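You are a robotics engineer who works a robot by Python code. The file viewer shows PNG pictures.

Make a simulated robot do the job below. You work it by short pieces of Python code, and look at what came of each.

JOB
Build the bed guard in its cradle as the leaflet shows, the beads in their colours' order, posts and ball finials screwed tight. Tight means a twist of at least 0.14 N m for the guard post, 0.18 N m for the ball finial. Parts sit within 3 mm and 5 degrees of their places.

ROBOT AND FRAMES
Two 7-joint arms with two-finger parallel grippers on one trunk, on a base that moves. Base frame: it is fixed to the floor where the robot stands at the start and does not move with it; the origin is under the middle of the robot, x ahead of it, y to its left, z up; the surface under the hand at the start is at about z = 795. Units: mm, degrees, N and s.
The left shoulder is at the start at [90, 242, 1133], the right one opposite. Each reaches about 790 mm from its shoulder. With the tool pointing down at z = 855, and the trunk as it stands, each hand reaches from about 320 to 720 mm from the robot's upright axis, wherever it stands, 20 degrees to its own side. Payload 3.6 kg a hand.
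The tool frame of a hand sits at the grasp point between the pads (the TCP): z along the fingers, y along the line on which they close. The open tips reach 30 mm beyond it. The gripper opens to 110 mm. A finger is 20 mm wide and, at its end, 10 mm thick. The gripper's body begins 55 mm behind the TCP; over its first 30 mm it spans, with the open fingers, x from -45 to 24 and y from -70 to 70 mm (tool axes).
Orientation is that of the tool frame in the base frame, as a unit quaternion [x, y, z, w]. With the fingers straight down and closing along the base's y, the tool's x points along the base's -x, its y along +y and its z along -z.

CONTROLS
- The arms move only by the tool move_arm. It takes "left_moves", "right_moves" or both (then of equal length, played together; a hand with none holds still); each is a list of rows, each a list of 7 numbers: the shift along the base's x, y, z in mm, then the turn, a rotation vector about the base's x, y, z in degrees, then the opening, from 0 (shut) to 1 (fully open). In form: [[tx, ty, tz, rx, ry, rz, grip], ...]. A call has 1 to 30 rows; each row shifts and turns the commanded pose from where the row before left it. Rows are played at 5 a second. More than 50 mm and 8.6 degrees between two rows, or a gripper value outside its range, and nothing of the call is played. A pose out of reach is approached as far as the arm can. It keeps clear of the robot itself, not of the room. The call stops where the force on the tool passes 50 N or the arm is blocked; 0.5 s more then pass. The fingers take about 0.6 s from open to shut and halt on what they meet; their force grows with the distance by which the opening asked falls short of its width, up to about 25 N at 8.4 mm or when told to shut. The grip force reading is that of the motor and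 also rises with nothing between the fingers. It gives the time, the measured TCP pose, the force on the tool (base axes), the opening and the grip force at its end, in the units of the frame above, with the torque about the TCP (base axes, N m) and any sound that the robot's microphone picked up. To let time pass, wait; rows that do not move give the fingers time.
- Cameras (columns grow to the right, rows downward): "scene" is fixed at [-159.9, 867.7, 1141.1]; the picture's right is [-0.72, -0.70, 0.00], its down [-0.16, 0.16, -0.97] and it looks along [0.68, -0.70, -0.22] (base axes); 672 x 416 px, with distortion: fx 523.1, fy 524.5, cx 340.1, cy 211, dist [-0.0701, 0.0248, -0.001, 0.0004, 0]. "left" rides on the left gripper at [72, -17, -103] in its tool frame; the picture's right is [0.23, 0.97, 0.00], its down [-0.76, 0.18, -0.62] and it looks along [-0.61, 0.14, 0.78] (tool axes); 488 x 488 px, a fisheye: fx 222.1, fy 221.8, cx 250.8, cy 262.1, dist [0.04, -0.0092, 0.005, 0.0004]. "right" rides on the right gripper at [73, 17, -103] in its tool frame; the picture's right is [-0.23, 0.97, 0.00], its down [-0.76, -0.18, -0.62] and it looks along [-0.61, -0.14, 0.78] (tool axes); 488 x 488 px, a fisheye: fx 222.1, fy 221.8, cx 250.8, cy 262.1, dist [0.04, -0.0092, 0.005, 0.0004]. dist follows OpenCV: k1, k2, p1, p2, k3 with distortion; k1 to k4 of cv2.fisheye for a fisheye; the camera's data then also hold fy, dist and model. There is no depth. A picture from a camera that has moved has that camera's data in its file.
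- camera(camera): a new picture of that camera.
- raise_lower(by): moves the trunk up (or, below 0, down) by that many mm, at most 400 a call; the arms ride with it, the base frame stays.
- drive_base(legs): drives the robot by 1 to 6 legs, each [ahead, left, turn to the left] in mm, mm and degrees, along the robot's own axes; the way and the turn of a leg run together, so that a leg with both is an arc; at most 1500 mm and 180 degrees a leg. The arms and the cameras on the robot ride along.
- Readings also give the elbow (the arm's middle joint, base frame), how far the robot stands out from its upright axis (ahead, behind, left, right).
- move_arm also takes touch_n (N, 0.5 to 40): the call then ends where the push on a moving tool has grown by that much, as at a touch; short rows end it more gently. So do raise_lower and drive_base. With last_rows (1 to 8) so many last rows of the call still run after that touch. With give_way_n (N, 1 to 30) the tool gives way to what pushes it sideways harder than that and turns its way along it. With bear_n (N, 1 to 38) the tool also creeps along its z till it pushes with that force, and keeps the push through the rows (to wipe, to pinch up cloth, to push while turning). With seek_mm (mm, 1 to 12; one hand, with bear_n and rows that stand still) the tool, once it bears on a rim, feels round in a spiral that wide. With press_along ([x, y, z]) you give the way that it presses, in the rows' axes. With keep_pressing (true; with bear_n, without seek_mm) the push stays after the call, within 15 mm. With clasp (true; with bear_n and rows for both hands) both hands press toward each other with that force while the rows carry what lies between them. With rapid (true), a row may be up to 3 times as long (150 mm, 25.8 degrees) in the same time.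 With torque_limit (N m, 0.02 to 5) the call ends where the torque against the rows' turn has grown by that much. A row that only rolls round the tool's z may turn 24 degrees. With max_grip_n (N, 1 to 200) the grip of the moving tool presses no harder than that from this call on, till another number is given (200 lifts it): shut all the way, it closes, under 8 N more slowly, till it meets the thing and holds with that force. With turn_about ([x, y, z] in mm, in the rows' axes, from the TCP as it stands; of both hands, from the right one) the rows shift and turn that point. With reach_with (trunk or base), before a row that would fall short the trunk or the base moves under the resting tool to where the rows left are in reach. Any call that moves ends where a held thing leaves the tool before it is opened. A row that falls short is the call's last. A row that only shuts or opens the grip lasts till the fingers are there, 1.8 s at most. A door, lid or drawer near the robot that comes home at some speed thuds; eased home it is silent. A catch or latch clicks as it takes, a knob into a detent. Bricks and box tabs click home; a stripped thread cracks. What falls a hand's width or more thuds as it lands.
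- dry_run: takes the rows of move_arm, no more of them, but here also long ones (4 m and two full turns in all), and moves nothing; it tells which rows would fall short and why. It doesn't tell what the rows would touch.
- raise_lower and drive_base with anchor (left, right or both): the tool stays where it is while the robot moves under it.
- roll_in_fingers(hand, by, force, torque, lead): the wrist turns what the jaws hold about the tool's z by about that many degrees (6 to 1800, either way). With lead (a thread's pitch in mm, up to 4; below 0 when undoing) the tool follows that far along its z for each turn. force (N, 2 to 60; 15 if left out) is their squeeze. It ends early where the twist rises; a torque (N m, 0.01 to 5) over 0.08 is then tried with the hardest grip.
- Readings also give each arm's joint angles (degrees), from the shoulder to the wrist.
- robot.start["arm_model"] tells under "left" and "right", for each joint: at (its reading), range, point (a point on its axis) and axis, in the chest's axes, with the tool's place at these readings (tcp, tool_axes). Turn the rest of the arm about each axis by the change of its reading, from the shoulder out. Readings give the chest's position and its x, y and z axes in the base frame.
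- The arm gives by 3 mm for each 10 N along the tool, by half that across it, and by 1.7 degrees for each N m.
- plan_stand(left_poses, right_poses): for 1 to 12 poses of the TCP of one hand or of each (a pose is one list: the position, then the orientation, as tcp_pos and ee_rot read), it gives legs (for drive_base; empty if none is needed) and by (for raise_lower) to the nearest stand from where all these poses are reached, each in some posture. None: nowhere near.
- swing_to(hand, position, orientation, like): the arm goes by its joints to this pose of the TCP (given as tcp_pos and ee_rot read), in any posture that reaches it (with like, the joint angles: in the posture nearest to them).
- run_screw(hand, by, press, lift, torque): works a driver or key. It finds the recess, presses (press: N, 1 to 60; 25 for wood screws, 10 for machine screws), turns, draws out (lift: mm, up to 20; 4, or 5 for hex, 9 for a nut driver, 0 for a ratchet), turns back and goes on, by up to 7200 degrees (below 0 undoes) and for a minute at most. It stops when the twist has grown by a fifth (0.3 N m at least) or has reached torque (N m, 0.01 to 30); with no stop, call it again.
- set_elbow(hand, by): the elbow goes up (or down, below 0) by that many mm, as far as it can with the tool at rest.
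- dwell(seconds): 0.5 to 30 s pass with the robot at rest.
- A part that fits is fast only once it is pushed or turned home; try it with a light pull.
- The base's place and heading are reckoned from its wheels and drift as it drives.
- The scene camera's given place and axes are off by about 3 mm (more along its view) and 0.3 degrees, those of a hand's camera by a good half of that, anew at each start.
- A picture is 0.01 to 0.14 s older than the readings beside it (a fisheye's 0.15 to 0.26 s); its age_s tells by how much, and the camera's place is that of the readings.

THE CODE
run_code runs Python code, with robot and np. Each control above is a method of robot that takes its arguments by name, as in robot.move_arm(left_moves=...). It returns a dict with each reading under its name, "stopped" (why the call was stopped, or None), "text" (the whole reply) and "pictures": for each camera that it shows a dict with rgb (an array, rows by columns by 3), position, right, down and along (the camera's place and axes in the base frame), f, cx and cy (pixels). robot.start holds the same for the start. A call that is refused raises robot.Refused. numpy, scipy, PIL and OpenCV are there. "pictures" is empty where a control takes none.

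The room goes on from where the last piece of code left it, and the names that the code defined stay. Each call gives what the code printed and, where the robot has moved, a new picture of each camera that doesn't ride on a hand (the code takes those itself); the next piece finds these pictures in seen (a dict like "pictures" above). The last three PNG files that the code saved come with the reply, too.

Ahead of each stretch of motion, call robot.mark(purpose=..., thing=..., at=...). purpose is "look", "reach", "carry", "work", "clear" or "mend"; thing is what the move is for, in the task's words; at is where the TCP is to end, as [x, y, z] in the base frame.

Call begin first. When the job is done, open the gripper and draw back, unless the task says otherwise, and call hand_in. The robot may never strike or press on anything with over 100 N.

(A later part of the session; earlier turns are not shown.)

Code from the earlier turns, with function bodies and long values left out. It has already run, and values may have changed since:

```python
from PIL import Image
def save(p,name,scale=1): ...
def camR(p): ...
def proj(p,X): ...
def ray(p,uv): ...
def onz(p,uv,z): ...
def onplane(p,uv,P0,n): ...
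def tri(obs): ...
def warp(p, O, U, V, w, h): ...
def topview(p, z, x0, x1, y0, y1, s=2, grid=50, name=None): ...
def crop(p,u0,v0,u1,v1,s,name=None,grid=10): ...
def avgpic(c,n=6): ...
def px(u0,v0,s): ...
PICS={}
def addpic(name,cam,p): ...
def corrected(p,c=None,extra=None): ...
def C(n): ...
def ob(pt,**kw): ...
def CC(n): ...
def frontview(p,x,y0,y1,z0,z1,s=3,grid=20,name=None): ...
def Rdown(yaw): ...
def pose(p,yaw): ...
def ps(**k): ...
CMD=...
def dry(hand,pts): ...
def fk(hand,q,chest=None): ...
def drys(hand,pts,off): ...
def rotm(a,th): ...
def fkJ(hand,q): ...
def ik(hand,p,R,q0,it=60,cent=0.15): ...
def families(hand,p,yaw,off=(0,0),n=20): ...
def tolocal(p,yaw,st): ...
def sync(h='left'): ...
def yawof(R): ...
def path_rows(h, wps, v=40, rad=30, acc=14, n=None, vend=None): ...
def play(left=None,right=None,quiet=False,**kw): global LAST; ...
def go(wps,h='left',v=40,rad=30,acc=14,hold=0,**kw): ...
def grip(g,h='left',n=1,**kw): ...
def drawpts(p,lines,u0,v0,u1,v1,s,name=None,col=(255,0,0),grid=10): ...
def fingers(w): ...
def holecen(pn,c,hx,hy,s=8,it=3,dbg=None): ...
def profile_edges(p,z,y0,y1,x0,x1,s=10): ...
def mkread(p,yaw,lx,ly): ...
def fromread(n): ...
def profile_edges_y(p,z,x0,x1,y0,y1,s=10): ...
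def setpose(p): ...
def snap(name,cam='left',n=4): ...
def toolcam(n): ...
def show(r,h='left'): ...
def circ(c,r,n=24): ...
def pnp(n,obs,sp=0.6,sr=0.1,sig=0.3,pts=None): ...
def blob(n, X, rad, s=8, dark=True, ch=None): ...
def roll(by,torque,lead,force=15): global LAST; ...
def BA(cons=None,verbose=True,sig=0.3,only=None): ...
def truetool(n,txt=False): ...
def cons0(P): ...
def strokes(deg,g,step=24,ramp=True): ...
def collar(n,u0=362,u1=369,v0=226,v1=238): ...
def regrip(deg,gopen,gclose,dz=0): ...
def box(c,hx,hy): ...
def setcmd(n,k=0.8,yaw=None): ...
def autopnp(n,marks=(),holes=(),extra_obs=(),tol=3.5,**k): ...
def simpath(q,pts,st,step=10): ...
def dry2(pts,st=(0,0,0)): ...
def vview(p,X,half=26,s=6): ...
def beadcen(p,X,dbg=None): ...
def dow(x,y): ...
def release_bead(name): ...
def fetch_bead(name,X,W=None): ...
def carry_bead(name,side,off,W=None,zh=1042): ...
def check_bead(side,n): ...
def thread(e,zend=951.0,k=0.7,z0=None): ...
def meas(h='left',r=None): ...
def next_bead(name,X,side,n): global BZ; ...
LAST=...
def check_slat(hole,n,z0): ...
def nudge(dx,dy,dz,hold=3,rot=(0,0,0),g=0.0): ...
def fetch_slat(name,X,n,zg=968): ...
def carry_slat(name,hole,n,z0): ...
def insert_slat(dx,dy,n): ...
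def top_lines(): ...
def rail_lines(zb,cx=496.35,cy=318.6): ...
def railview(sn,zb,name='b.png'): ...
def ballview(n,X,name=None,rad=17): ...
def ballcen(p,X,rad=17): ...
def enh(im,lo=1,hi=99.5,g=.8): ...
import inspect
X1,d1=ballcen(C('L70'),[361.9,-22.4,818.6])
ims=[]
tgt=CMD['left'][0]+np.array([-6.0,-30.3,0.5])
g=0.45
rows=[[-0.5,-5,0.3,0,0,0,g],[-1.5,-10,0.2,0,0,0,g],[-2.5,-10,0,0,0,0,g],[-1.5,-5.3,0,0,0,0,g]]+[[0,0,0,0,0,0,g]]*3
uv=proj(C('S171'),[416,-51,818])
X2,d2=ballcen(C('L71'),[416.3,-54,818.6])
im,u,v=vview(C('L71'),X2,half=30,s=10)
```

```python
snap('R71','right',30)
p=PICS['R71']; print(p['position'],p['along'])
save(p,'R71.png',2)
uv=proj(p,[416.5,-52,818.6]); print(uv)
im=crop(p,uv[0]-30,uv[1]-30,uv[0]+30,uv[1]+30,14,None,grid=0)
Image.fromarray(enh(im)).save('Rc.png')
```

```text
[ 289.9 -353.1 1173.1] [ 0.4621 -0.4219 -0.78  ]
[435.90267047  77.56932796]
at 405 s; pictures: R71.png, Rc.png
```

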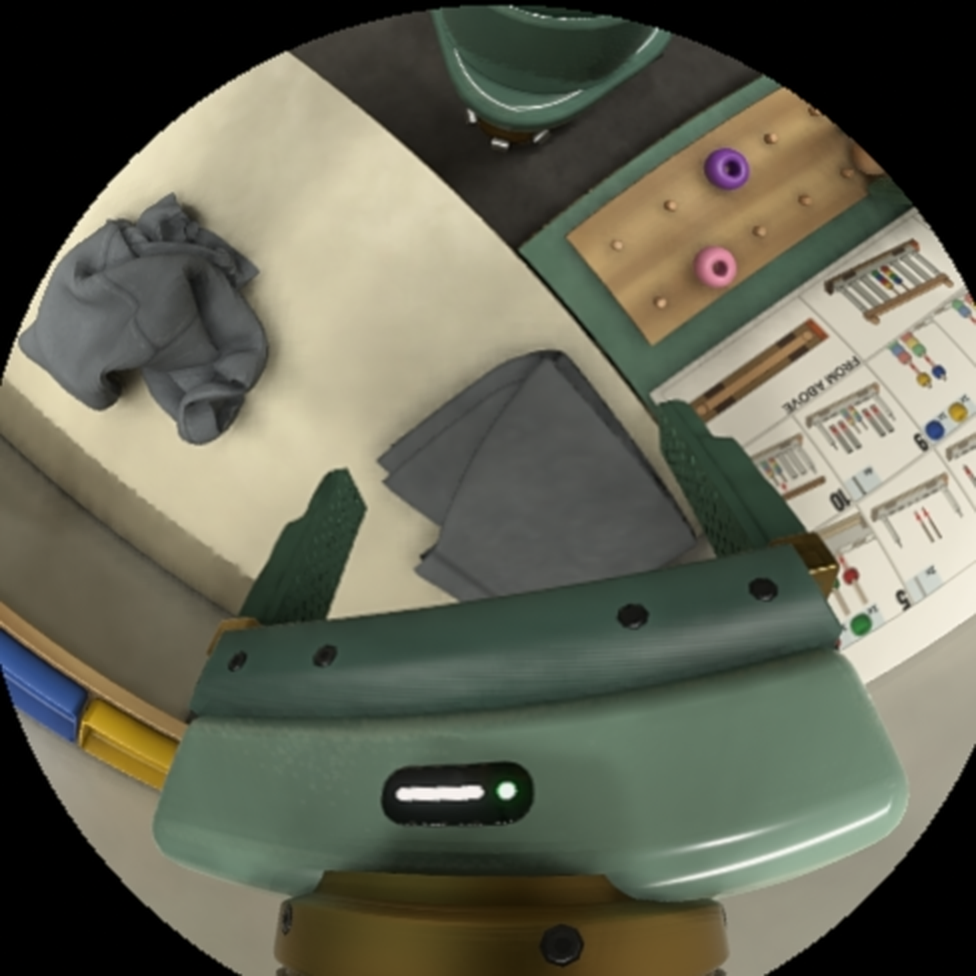

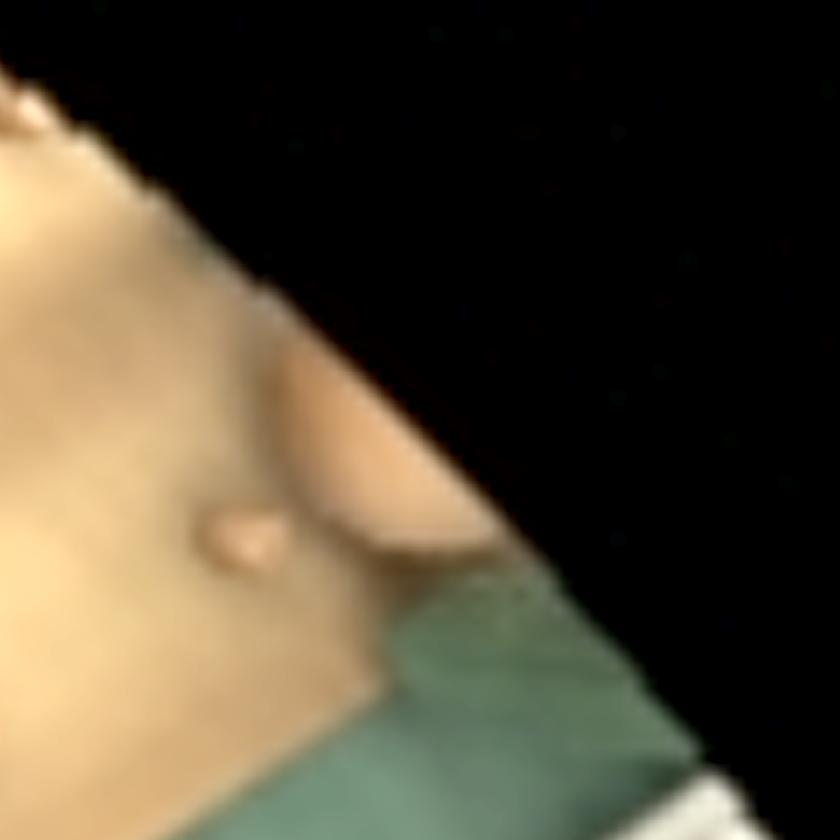

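```python
for n in ('L71',):
    print('fin1',ballcen(C(n),[361.5,-22,818.6]))
for X in ([362,-19.6,818.6],[416.7,-52,818.6]):
    print('scene',ballcen(C('S171'),X))
robot.mark(purpose='reach',thing='ball finial',at=[416.3,-54.4,838])
grip(0.25,n=3)
snap('L72','left',10); save(PICS['L72'],'L72.png',2)
print(ballcen(C('L72'),[416.5,-54.5,818.6]))
r=robot.dry_run(left_moves=[[0,0,200,0,0,0,.25],[0,100,50,0,0,0,.25],[80,462,0,0,0,0,.25],[0,0,-35,0,0,0,.25]]); print(r['text'])
```

```text
fin1 (array([361.22739322, -21.68629929, 818.6       ]), np.float64(33.903459650280624))
scene (array([360.80377487, -15.38565659, 818.6       ]), np.float64(35.998155624043946))
scene (array([413.85415928, -48.54162374, 818.6       ]), np.float64(36.76676585232873))
t=405.9 stop=None tcp=[416.4 -54.  838. ] yaw=-90.00 lean=(0.16,0.00) d_cmd=[ 0.5 -1.7 -0.5] F=[-0.4, 0.5, -1.3] T=[-0.02, 0.0, -0.01] w=32.3 gf=12.5 q=[  86.    5.  -96.   99.  107. -103.   37.]
(array([416.867115  , -54.64790928, 818.6       ]), np.float64(36.00878437361688))
every row is in reach
at 406 s; pictures: scene, L72.png
```

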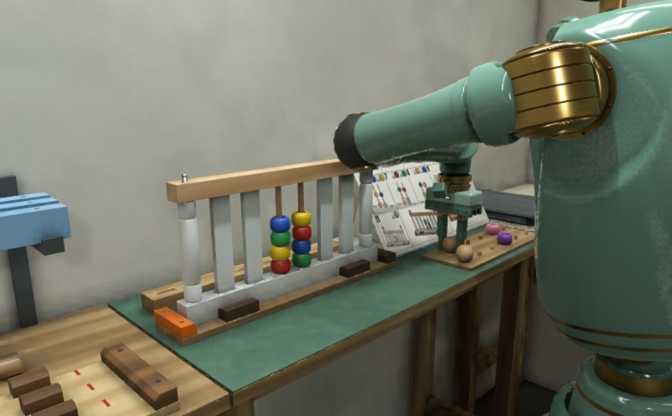

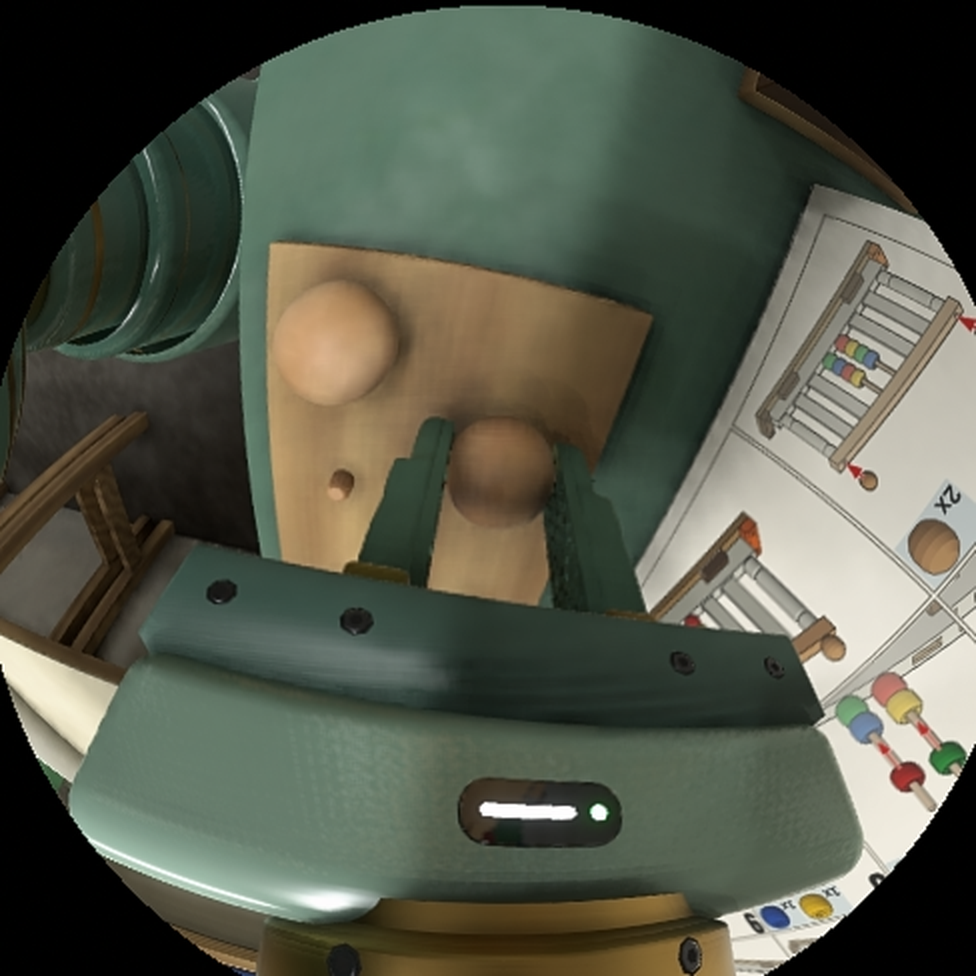

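```python
g=0.25
CMD['left'][0]=np.array([415.9,-52.3,838.5])
wps=[([416,-52,905],-90,g),([424,-35,1098],-48,g),([490,440,1105],58,g),([496.5,508.2,1075],75,g)]
rows=path_rows('left',wps,46,45,16); print(len(rows))
P=CMD['left'][0]+np.cumsum(np.array(rows)[:,:3],0); print(np.round(np.c_[P,np.cumsum(np.array(rows)[:,5])-90]).astype(int).tolist())
print(robot.dry_run(left_moves=rows[:30])['text'])
```

```text
24
[[416, -52, 849, -90], [416, -52, 875, -90], [417, -51, 915, -88], [418, -48, 954, -79], [420, -44, 993, -71], [421, -41, 1032, -62], [423, -36, 1069, -54], [426, -18, 1092, -46], [431, 14, 1099, -37], [436, 52, 1099, -29], [441, 90, 1100, -20], [447, 128, 1100, -12], [452, 165, 1101, -3], [457, 203, 1102, 5], [462, 241, 1102, 14], [468, 279, 1103, 22], [473, 317, 1103, 31], [478, 355, 1104, 39], [483, 393, 1104, 47], [488, 430, 1102, 56], [492, 464, 1094, 64], [495, 488, 1084, 70], [496, 502, 1078, 74], [496, 508, 1075, 75]]
every row is in reach
at 406 s; pictures: scene
```

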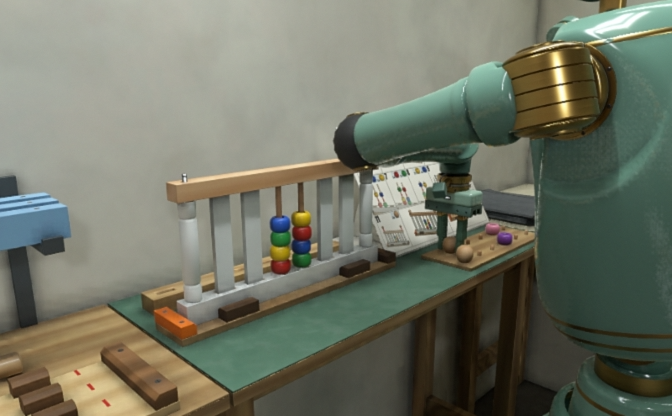

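```python
robot.mark(purpose='carry',thing='ball finial',at=[496.5,508.2,1053])
play(left=rows+[[0,0,0,0,0,0,g]]*4)
print(LAST['left_elbow'])
snap('L73','left',12); snap('S173','scene',16)
save(PICS['L73'],'L73.png',2)
t,R=meas()
uv=proj(C('S173'),[496.5,508.2,1035]); print(uv)
drawpts(C('S173'),[[(496.5,508.2,1000),(496.5,508.2,1100)],circ((496.5,508.2,1026),4)],uv[0]-40,uv[1]-40,uv[0]+40,uv[1]+30,13,'Sc.png',grid=0)
```

```text
t=411.6 stop=None tcp=[ 494.9  508.8 1075.1] yaw=75.21 lean=(-0.26,0.52) d_cmd=[-1.6  0.6  0.1] F=[-0.9, 0.1, -0.9] T=[-0.02, 0.0, -0.01] w=32.3 gf=12.3 q=[ 144.   71. -124.   83.  145. -124.  127.]
[209.7, 524.1, 1214.1]
[183.45589021 167.18691494]
at 412 s; pictures: scene, L73.png, Sc.png
```

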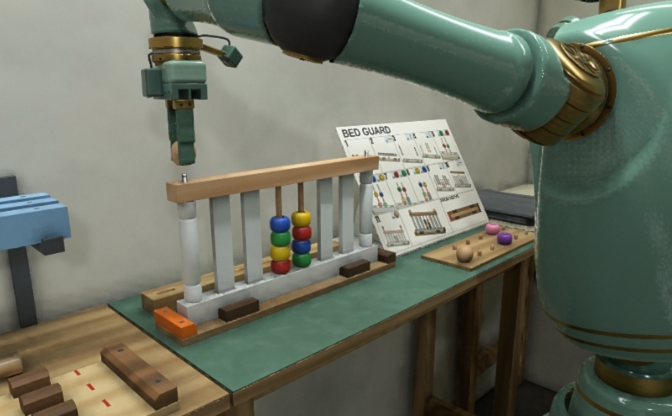

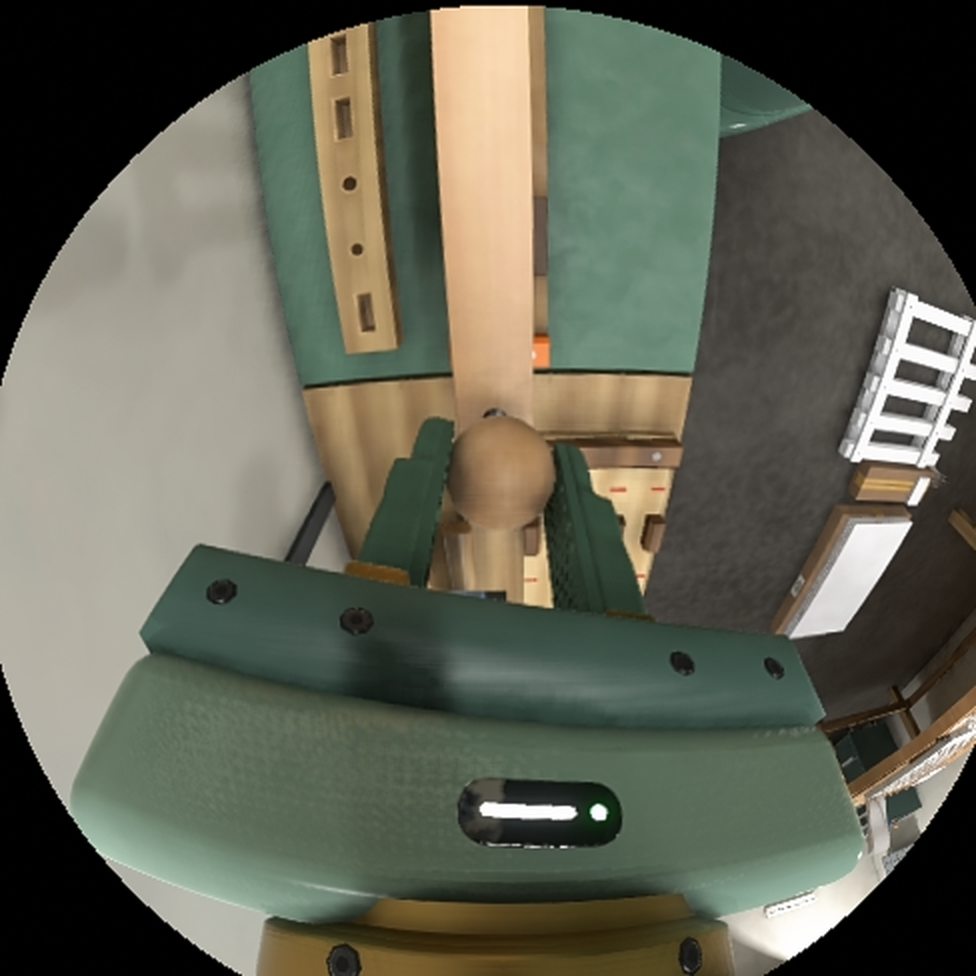

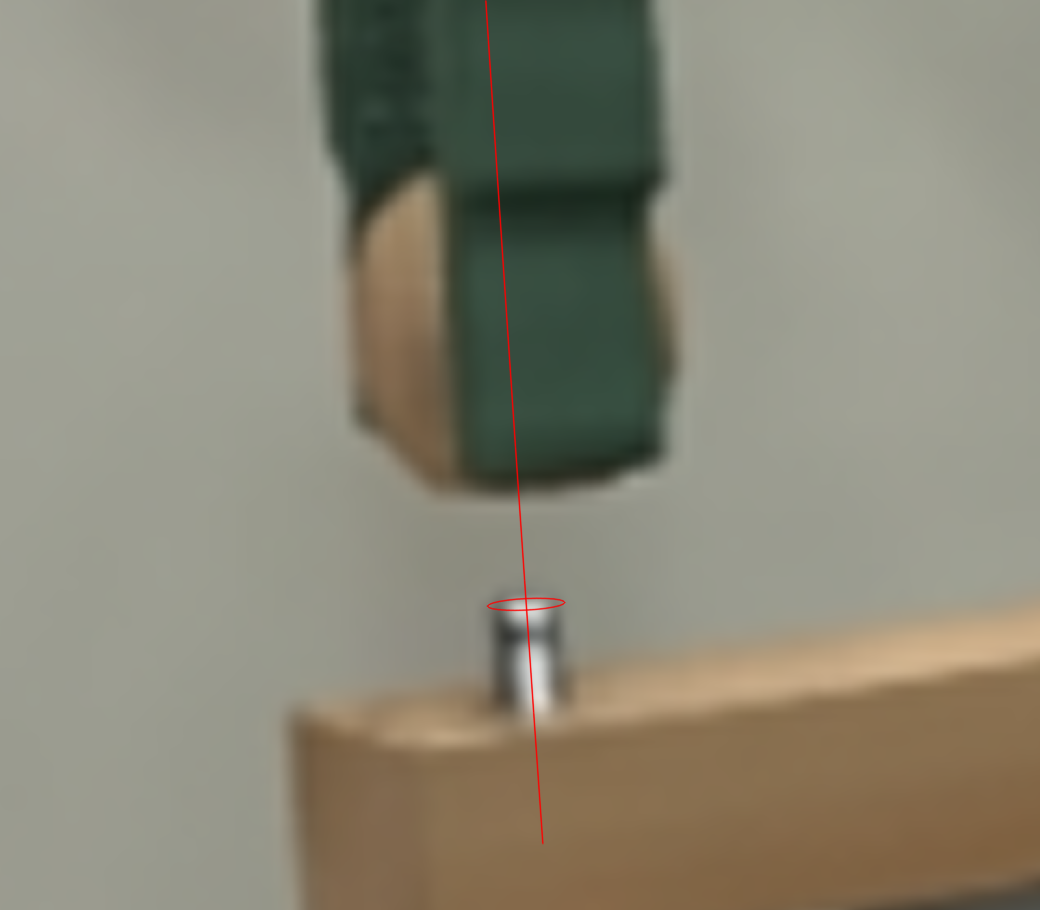

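```python
def sph(p,X,r=17,n=48):
    d=np.array(X,float)-p['position']; D=np.linalg.norm(d); d/=D; u=np.cross([0,0,1.],d); u/=np.linalg.norm(u); v=np.cross(d,u)
    c=np.array(X)-d*r*r/D; rr=r*np.sqrt(1-(r/D)**2)
    return [c+rr*(np.cos(a)*u+np.sin(a)*v) for a in np.linspace(0,2*np.pi,n+1)]
t,R=meas()
Xb,db=ballcen(C('L73'),t+R.apply([0,0,20.5])); print('ball',Xb,db,'in tool',R.inv().apply(Xb-t))
S=np.array([496.5,508.2,1014.])
lines=[sph(C('L73'),Xb),circ(S,4),circ(S+[0,0,12],4),[(484.3,420,1014),(484.3,527,1014),(508.3,527,1014),(508.3,420,1014)]]
uv=proj(C('L73'),S)
drawpts(C('L73'),lines,uv[0]-45,uv[1]-50,uv[0]+45,uv[1]+60,9,'Lc.png',grid=0)
uv=proj(C('S173'),[496.5,508.2,1040])
drawpts(C('S173'),[sph(C('S173'),Xb),circ(Xb+[0,0,-14.5],8.9),[(496.5,508.2,1000),(496.5,508.2,1100)]],uv[0]-30,uv[1]-30,uv[0]+30,uv[1]+25,16,'Sc.png',grid=0)
```

```text
ball [ 494.62337618  510.18923842 1054.60106665] 36.362492027711724 in tool [-1.11489904  0.48469086 20.51182214]
at 412 s; pictures: Lc.png, Sc.png
```

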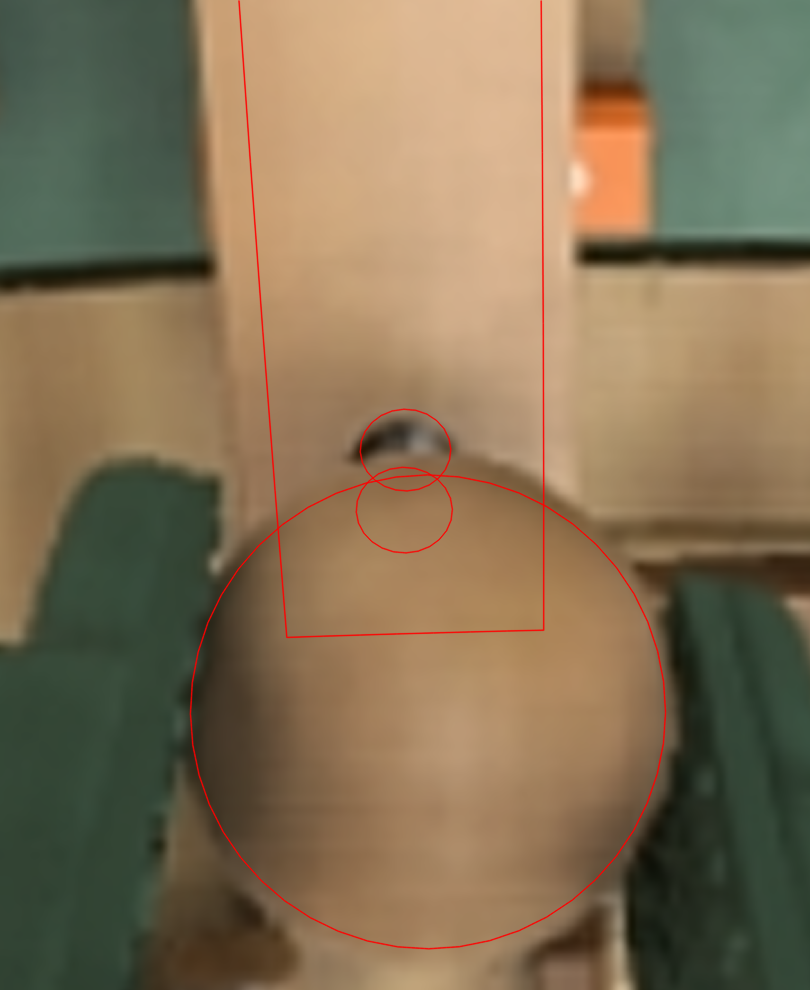

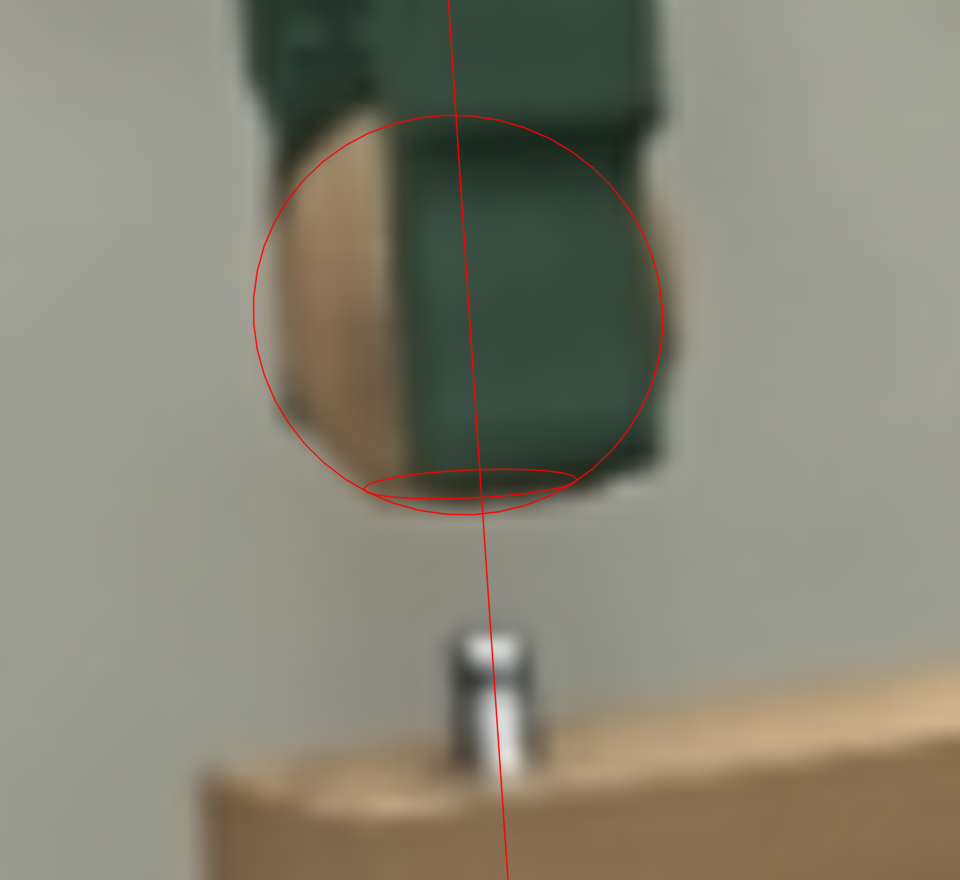

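```python
c=CMD['left'][0].copy()
play(left=[[1.2,-0.25,-5,0,0,0,g],[0.7,-0.15,-4.5,0,0,0,g]]+[[0,0,0,0,0,0,g]]*3)
snap('L74','left',12); snap('S174','scene',16)
def finview(ln,sn,S,Xb=None):
    t,R=meas()
    if Xb is None: Xb=t+R.apply([0,0,19.3])
    S=np.array(S,float)
    lines=[sph(C(ln),Xb,17.6),circ(S,4),[(S[0]-15,S[1]-90,1014),(S[0]-15,S[1]+20,1014)],[(S[0]+15,S[1]-90,1014),(S[0]+15,S[1]+20,1014)]]
    uv=proj(C(ln),S)
    a=drawpts(C(ln),lines,uv[0]-45,uv[1]-50,uv[0]+45,uv[1]+50,9,None,grid=0)
    uv=proj(C(sn),[S[0],S[1],1036])
    b=drawpts(C(sn),[sph(C(sn),Xb,17.4),[(S[0],S[1],1000),(S[0],S[1],1100)]],uv[0]-25,uv[1]-25,uv[0]+25,uv[1]+25,18,None,grid=0)
    h=min(len(a),len(b)); Image.fromarray(np.hstack([a[:h],b[:h]])).save('b.png')
finview('L74','S174',[496.5,508.2,1014])
```

```text
t=412.7 stop=None tcp=[ 498.6  509.  1064.2] yaw=75.21 lean=(-0.26,0.52) d_cmd=[ 0.2  1.2 -1.3] F=[0.3, 1.4, -0.5] T=[0.03, 0.0, 0.03] w=32.3 gf=12.2 q=[ 143.   71. -124.   83.  143. -122.  126.]
at 413 s; pictures: scene, b.png
```

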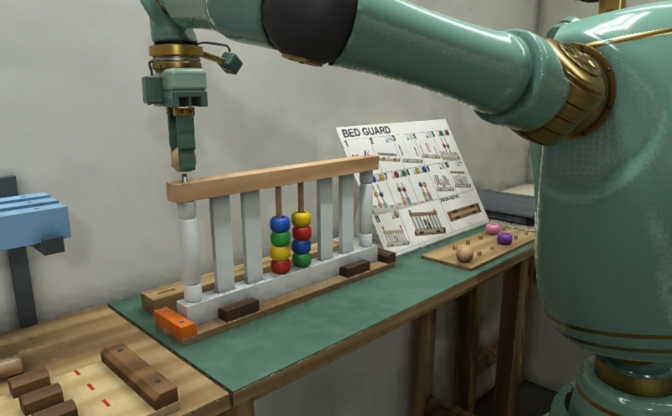

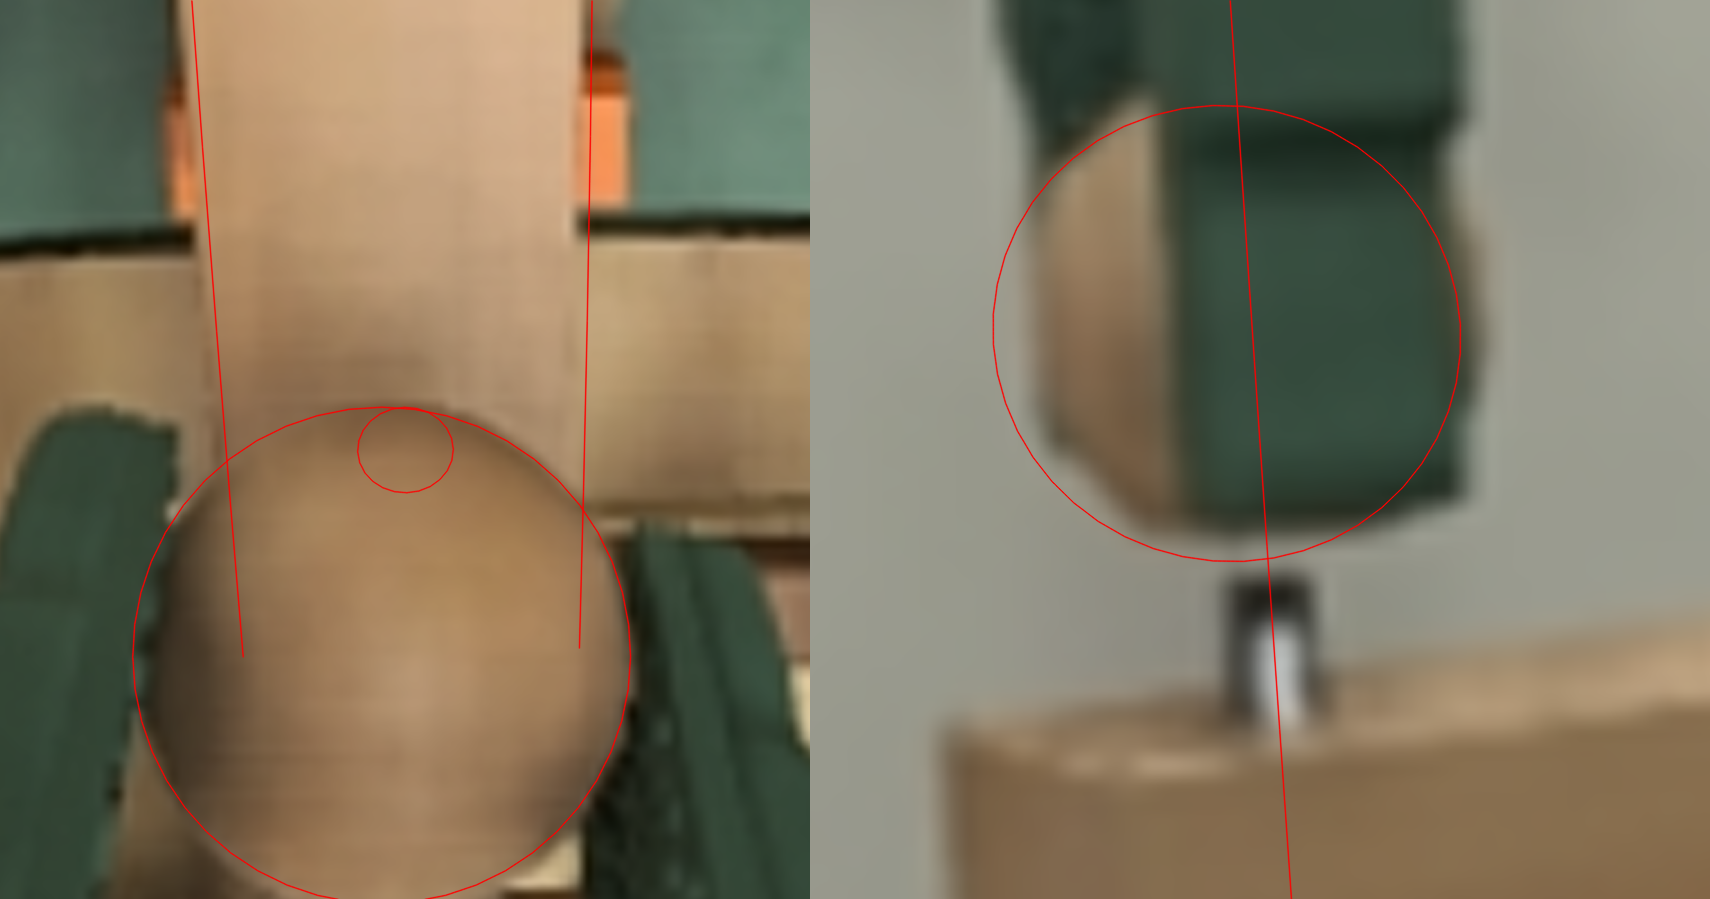

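```python
rows=[[-0.3,0.4,-1.5,0,0,0,g],[-0.1,0.1,-1.5,0,0,0,g]]+[[0,0,-1.5,0,0,0,g]]*8
play(left=rows,touch_n=4)
snap('L75','left',12); snap('S175','scene',16)
finview('L75','S175',[496.5,508.2,1014])
```

```text
t=414.7 stop=stopped in row 7 (left hand): the force on the tool changed by as much as was asked; the commanded pose now li tcp=[ 498.1  506.6 1058.5] yaw=75.14 lean=(-0.35,0.45) d_cmd=[ 0.1 -1.7  8. ] F=[-0.6, -0.1, 1.0] T=[0.02, -0.02, -0.01] w=32.0 gf=12.0 q=[ 142.   71. -123.   84.  142. -121.  126.]
at 415 s; pictures: scene, b.png
```

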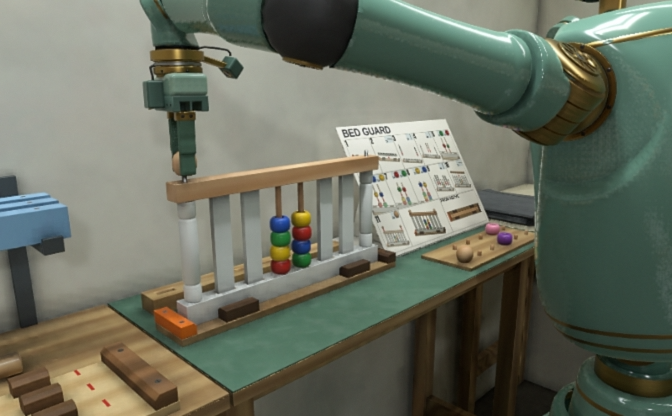

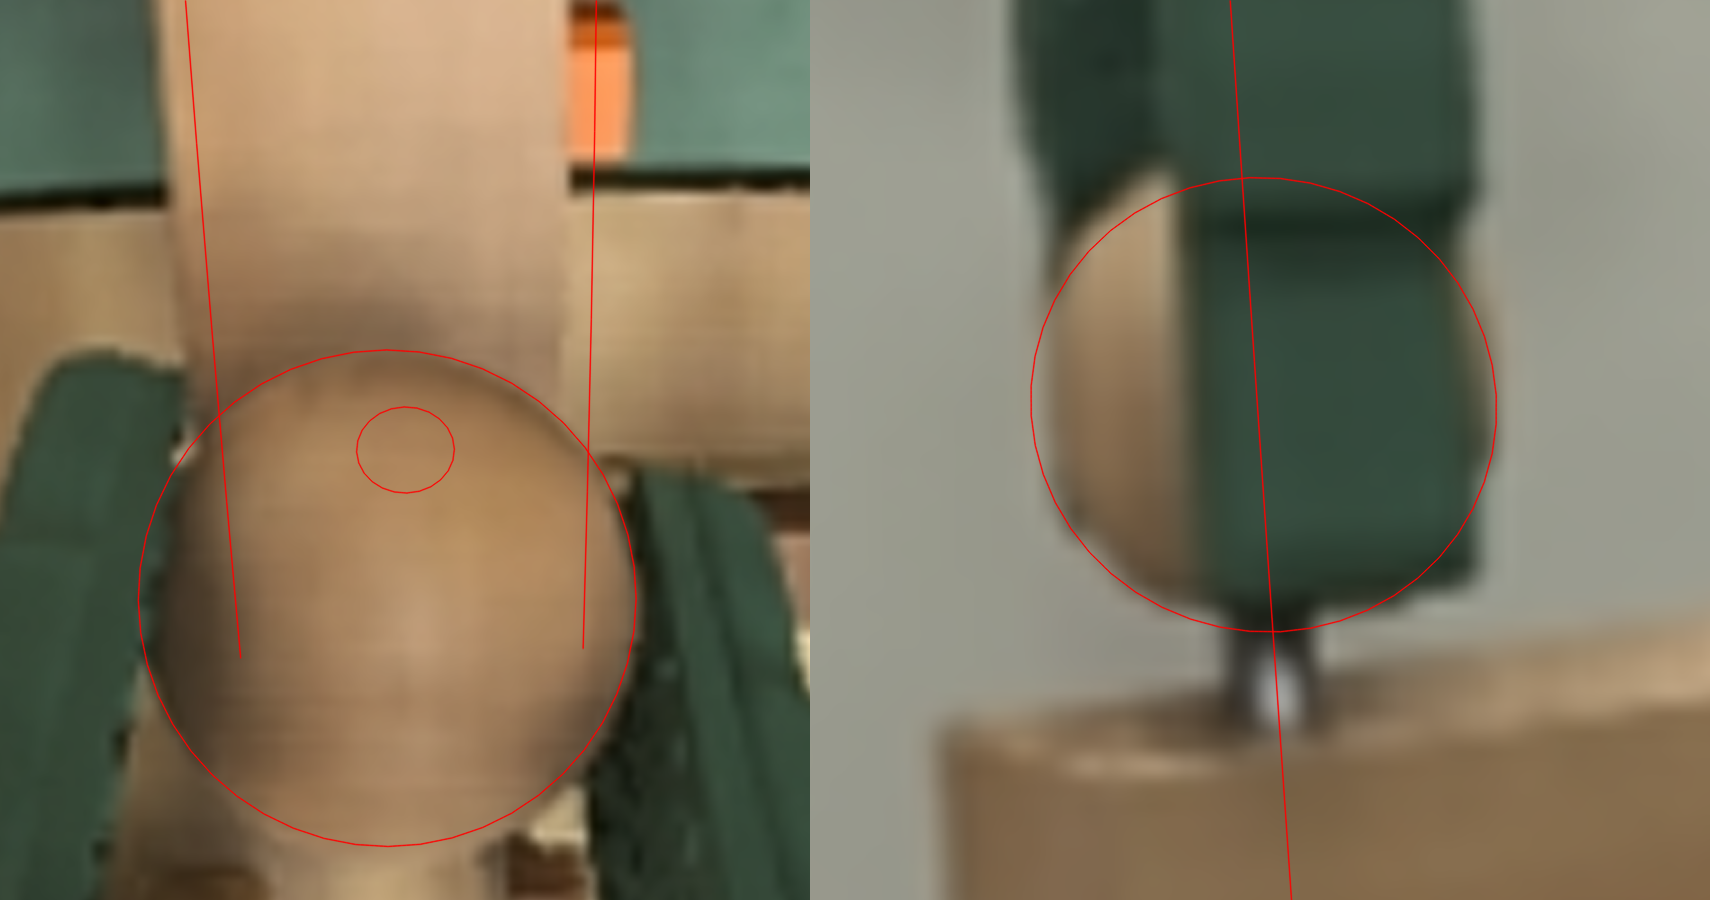

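```python
snap('S175','scene',40)
def sc(sn,c=(183.5,166),h=20,s=20):
    im=crop(PICS[sn],c[0]-h,c[1]-h,c[0]+h,c[1]+h,s,None,grid=0); return enh(im,0.5,97,.7)
Image.fromarray(np.hstack([sc('S174'),sc('S175')])).save('b.png')
print(LAST['text'])
```

```text
time_s: 414.7
left_tcp_pos: [497.0, 507.2, 1058.5]
left_ee_rot: [-0.61, 0.793, 0.005, 0.0]
left_ft_force: [-0.6, -0.1, 1.0]
left_torque: [0.02, -0.02, -0.01]
left_gripper_width: 32.0
left_finger_force: 12.0
left_joint angles: [142.0, 71.1, -123.4, 83.7, 142.5, -120.6, 125.6]
left_elbow: [208.9, 520.9, 1207.4]
right_tcp_pos: [345.7, -403.5, 1070.8]
right_ee_rot: [0.253, 0.967, -0.002, 0.002]
right_ft_force: [0.4, 0.5, 0.1]
right_torque: [0.02, -0.01, 0.01]
right_gripper_width: 109.8
right_finger_force: 0.0
right_joint angles: [148.1, 92.1, -108.6, 130.5, -131.6, 147.3, -167.7]
right_elbow: [133.1, -560.9, 1141.5]
left joints allow a turn about the tool's z of: [330.0, -50.0]
trunk travel left (down, up): [-255.0, 508.0]
robot x, y, heading: [27.0, -8.5, 0.4]
stands out: [539.0, 296.0, 597.0, 621.0]
chest position: [91.3, -5.1, 1141.7]
chest axes: [[0.9815, 0.0068, -0.1912], [-0.0069, 1.0, 0.0], [0.1912, 0.0013, 0.9815]]
stopped in row 7 (left hand): the force on the tool changed by as much as was asked; the commanded pose now lies on the row's line, as far along as the tool got
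at 415 s; pictures: b.png
```

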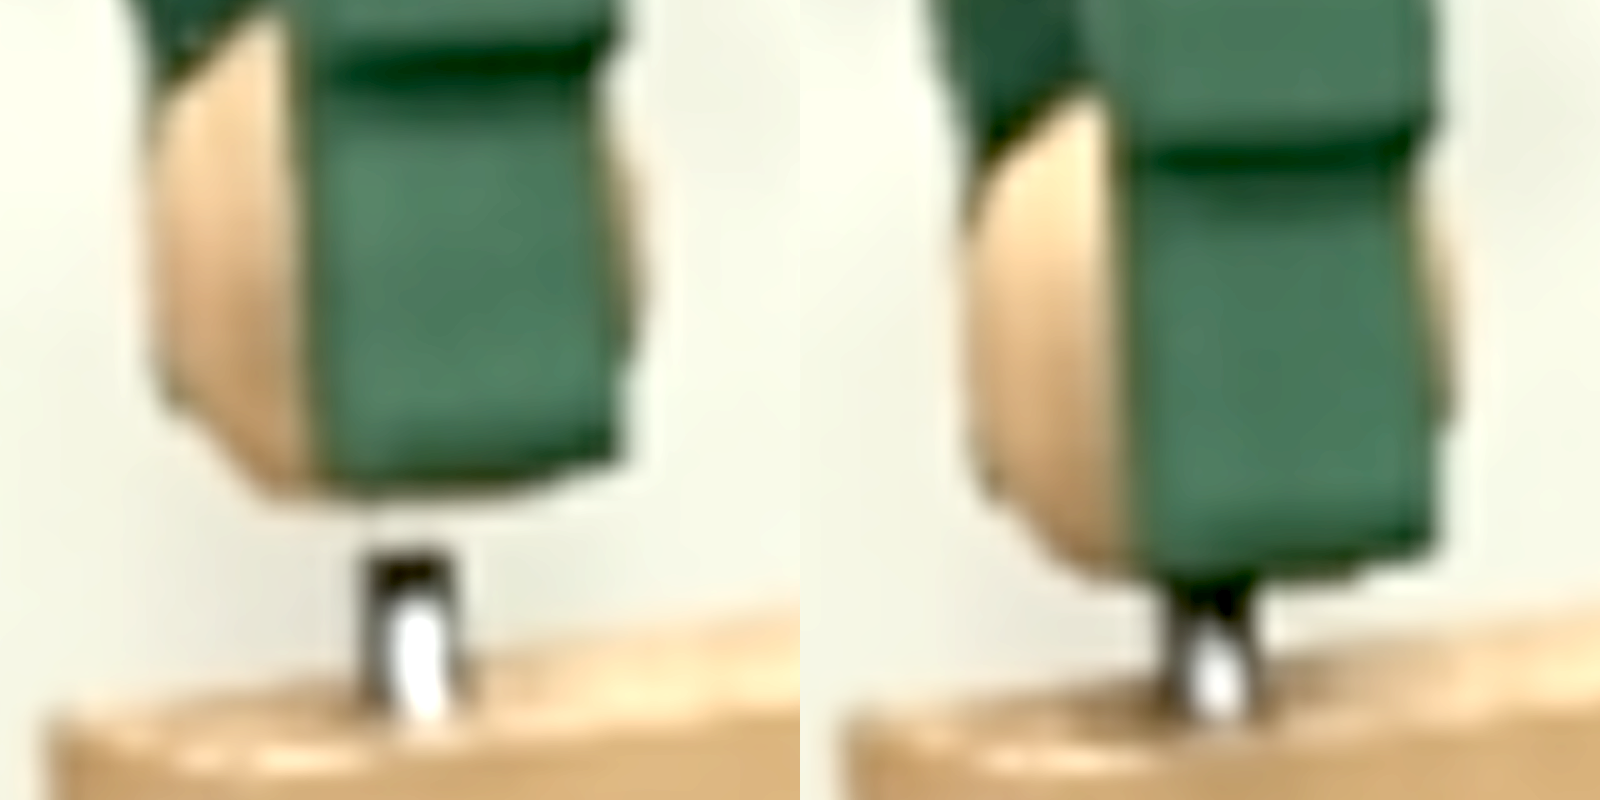

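```python
robot.mark(purpose='work',thing='ball finial',at=[496.5,508.2,1049])
play(left=[[0.5,0.4,0,0,0,0,g],[0.5,0.4,0,0,0,0,g]]+[[0,0,0,0,0,0,g]]*4,bear_n=3)
print(LAST['left_mean force'] if 'left_mean force' in LAST else None)
snap('L76','left',12); snap('S176','scene',30)
finview('L76','S176',[496.5,508.2,1014])
Image.fromarray(np.hstack([sc('S175'),sc('S176')])).save('c.png')
```

```text
t=416.2 stop=None tcp=[ 497.4  508.5 1056.8] yaw=75.14 lean=(-0.35,0.45) d_cmd=[-1.7  1.1 -1.7] F=[-0.2, 1.9, 1.2] T=[0.04, 0.05, -0.01] w=32.0 gf=12.0 q=[ 142.   71. -123.   84.  142. -120.  125.]
[-0.79, 0.82, 0.3]
at 416 s; pictures: scene, b.png, c.png
```

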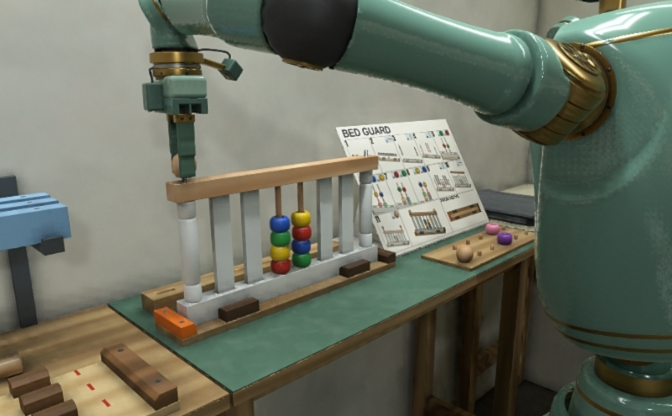

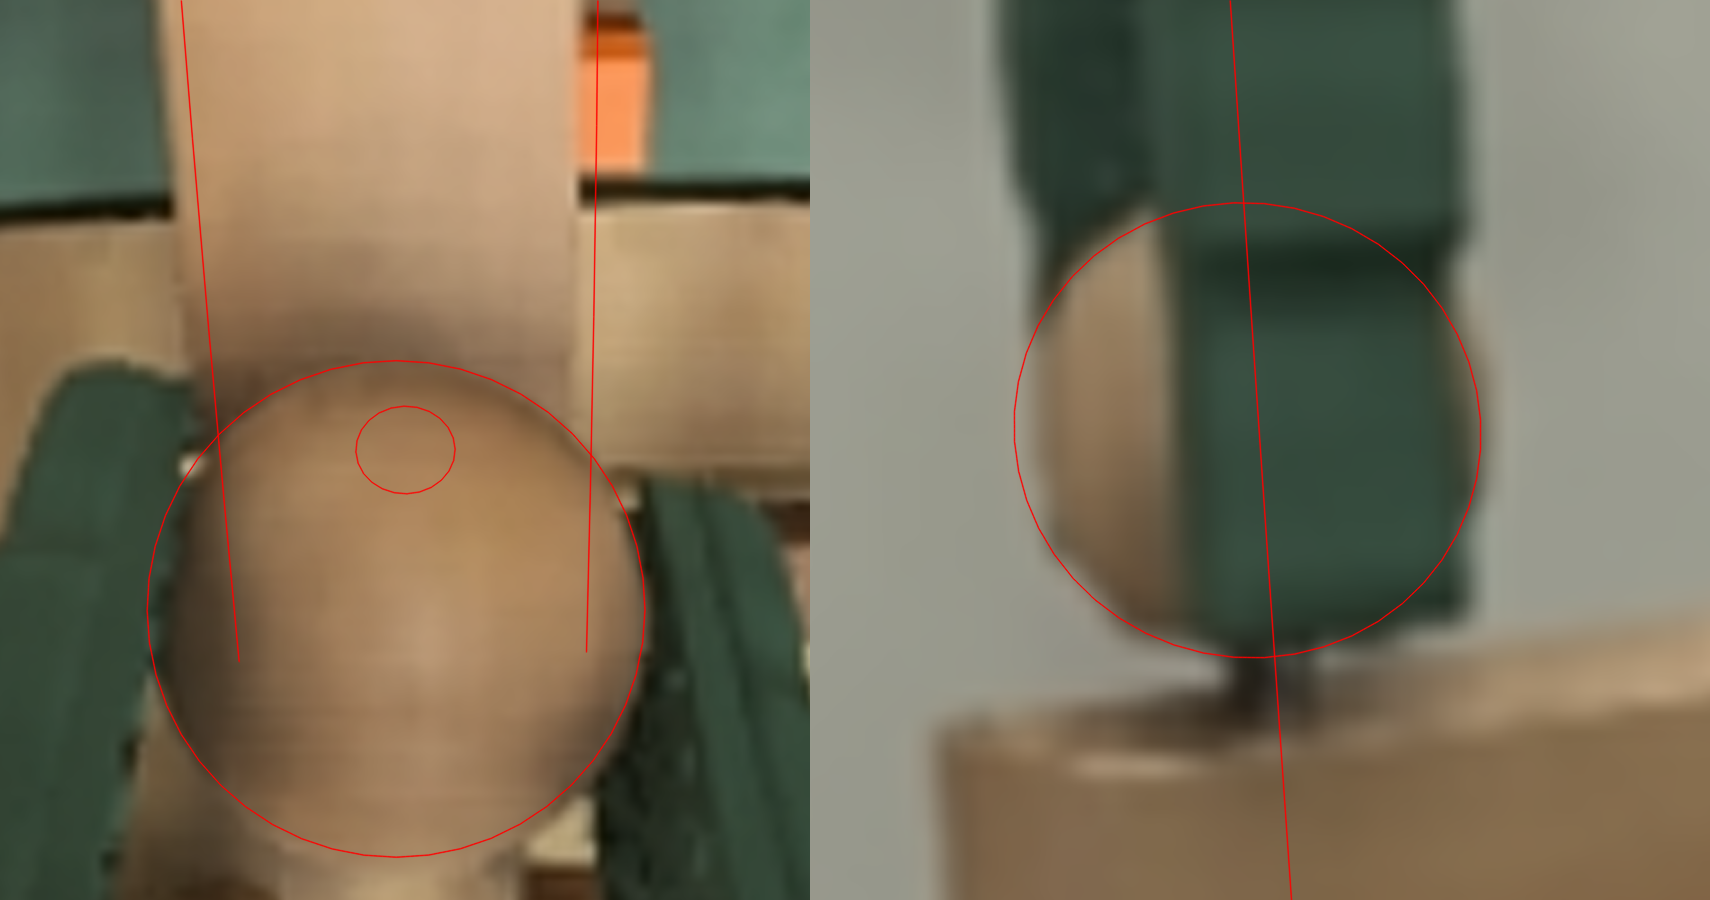

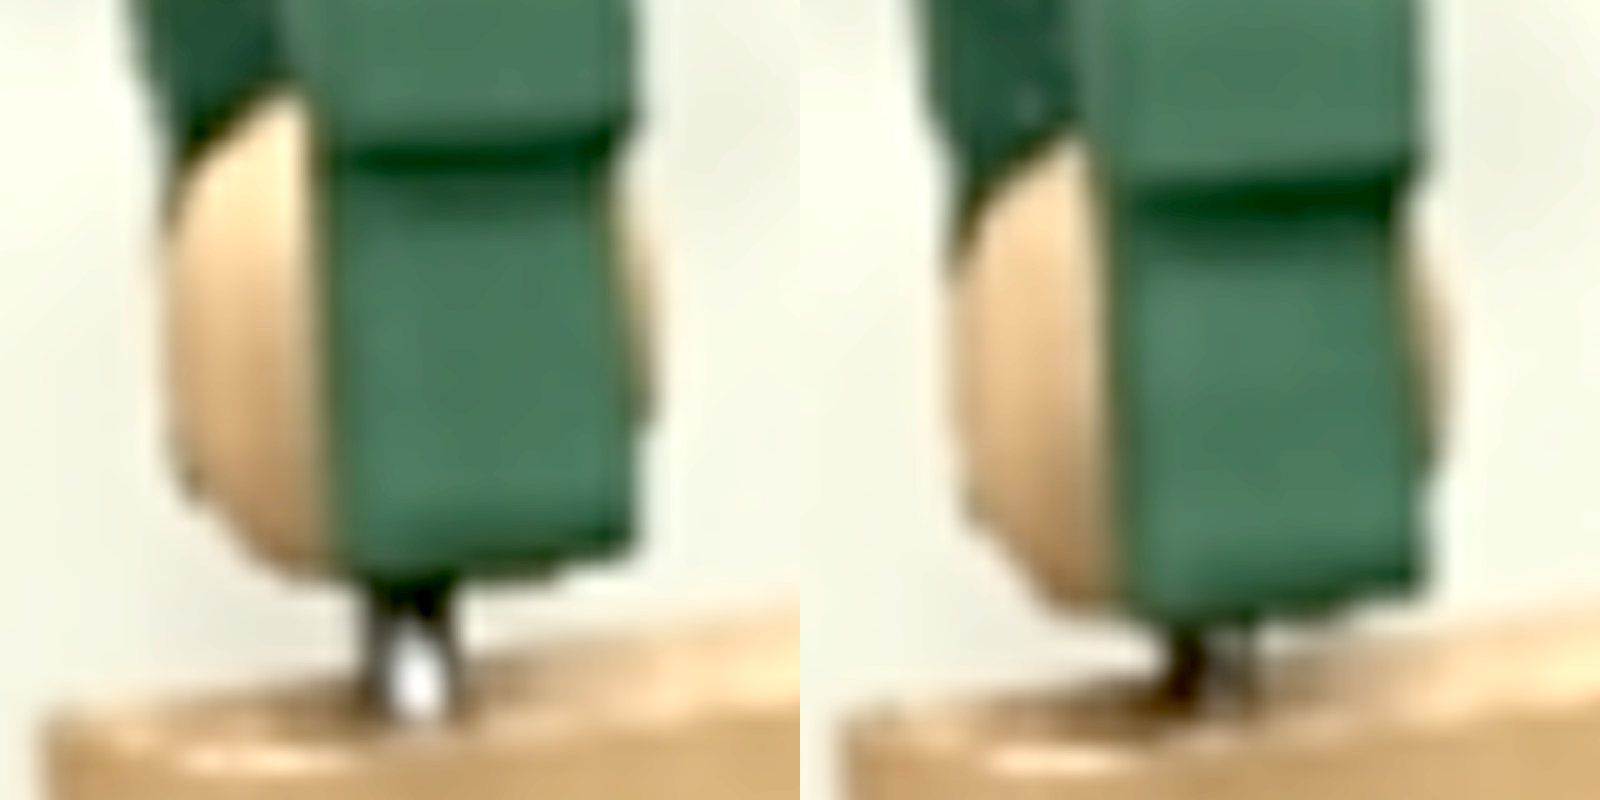

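```python
TOT=0
y0=yawof(meas()[1])
r=play(left=[[0,0,0,0,0,0,g]]*2+strokes(-270,g),bear_n=3,torque_limit=0.1)
print(LAST['left_elbow'], LAST.get('left_mean force'))
snap('L77','left',8); snap('S177','scene',20)
Image.fromarray(np.hstack([sc('S176'),sc('S177')])).save('c.png'); save(PICS['L77'],'L77.png',2)
```

```text
t=419.6 stop=None tcp=[ 499.2  509.6 1053.4] yaw=165.18 lean=(-0.40,-0.41) d_cmd=[ 1.8  1.1 -3.4] F=[-1.1, 0.3, 2.1] T=[-0.07, 0.01, 0.05] w=32.0 gf=11.9 q=[ 102.   73.  -72.   83.  144. -142. -130.]
[225.9, 525.2, 1152.1] None
at 420 s; pictures: scene, c.png, L77.png
```

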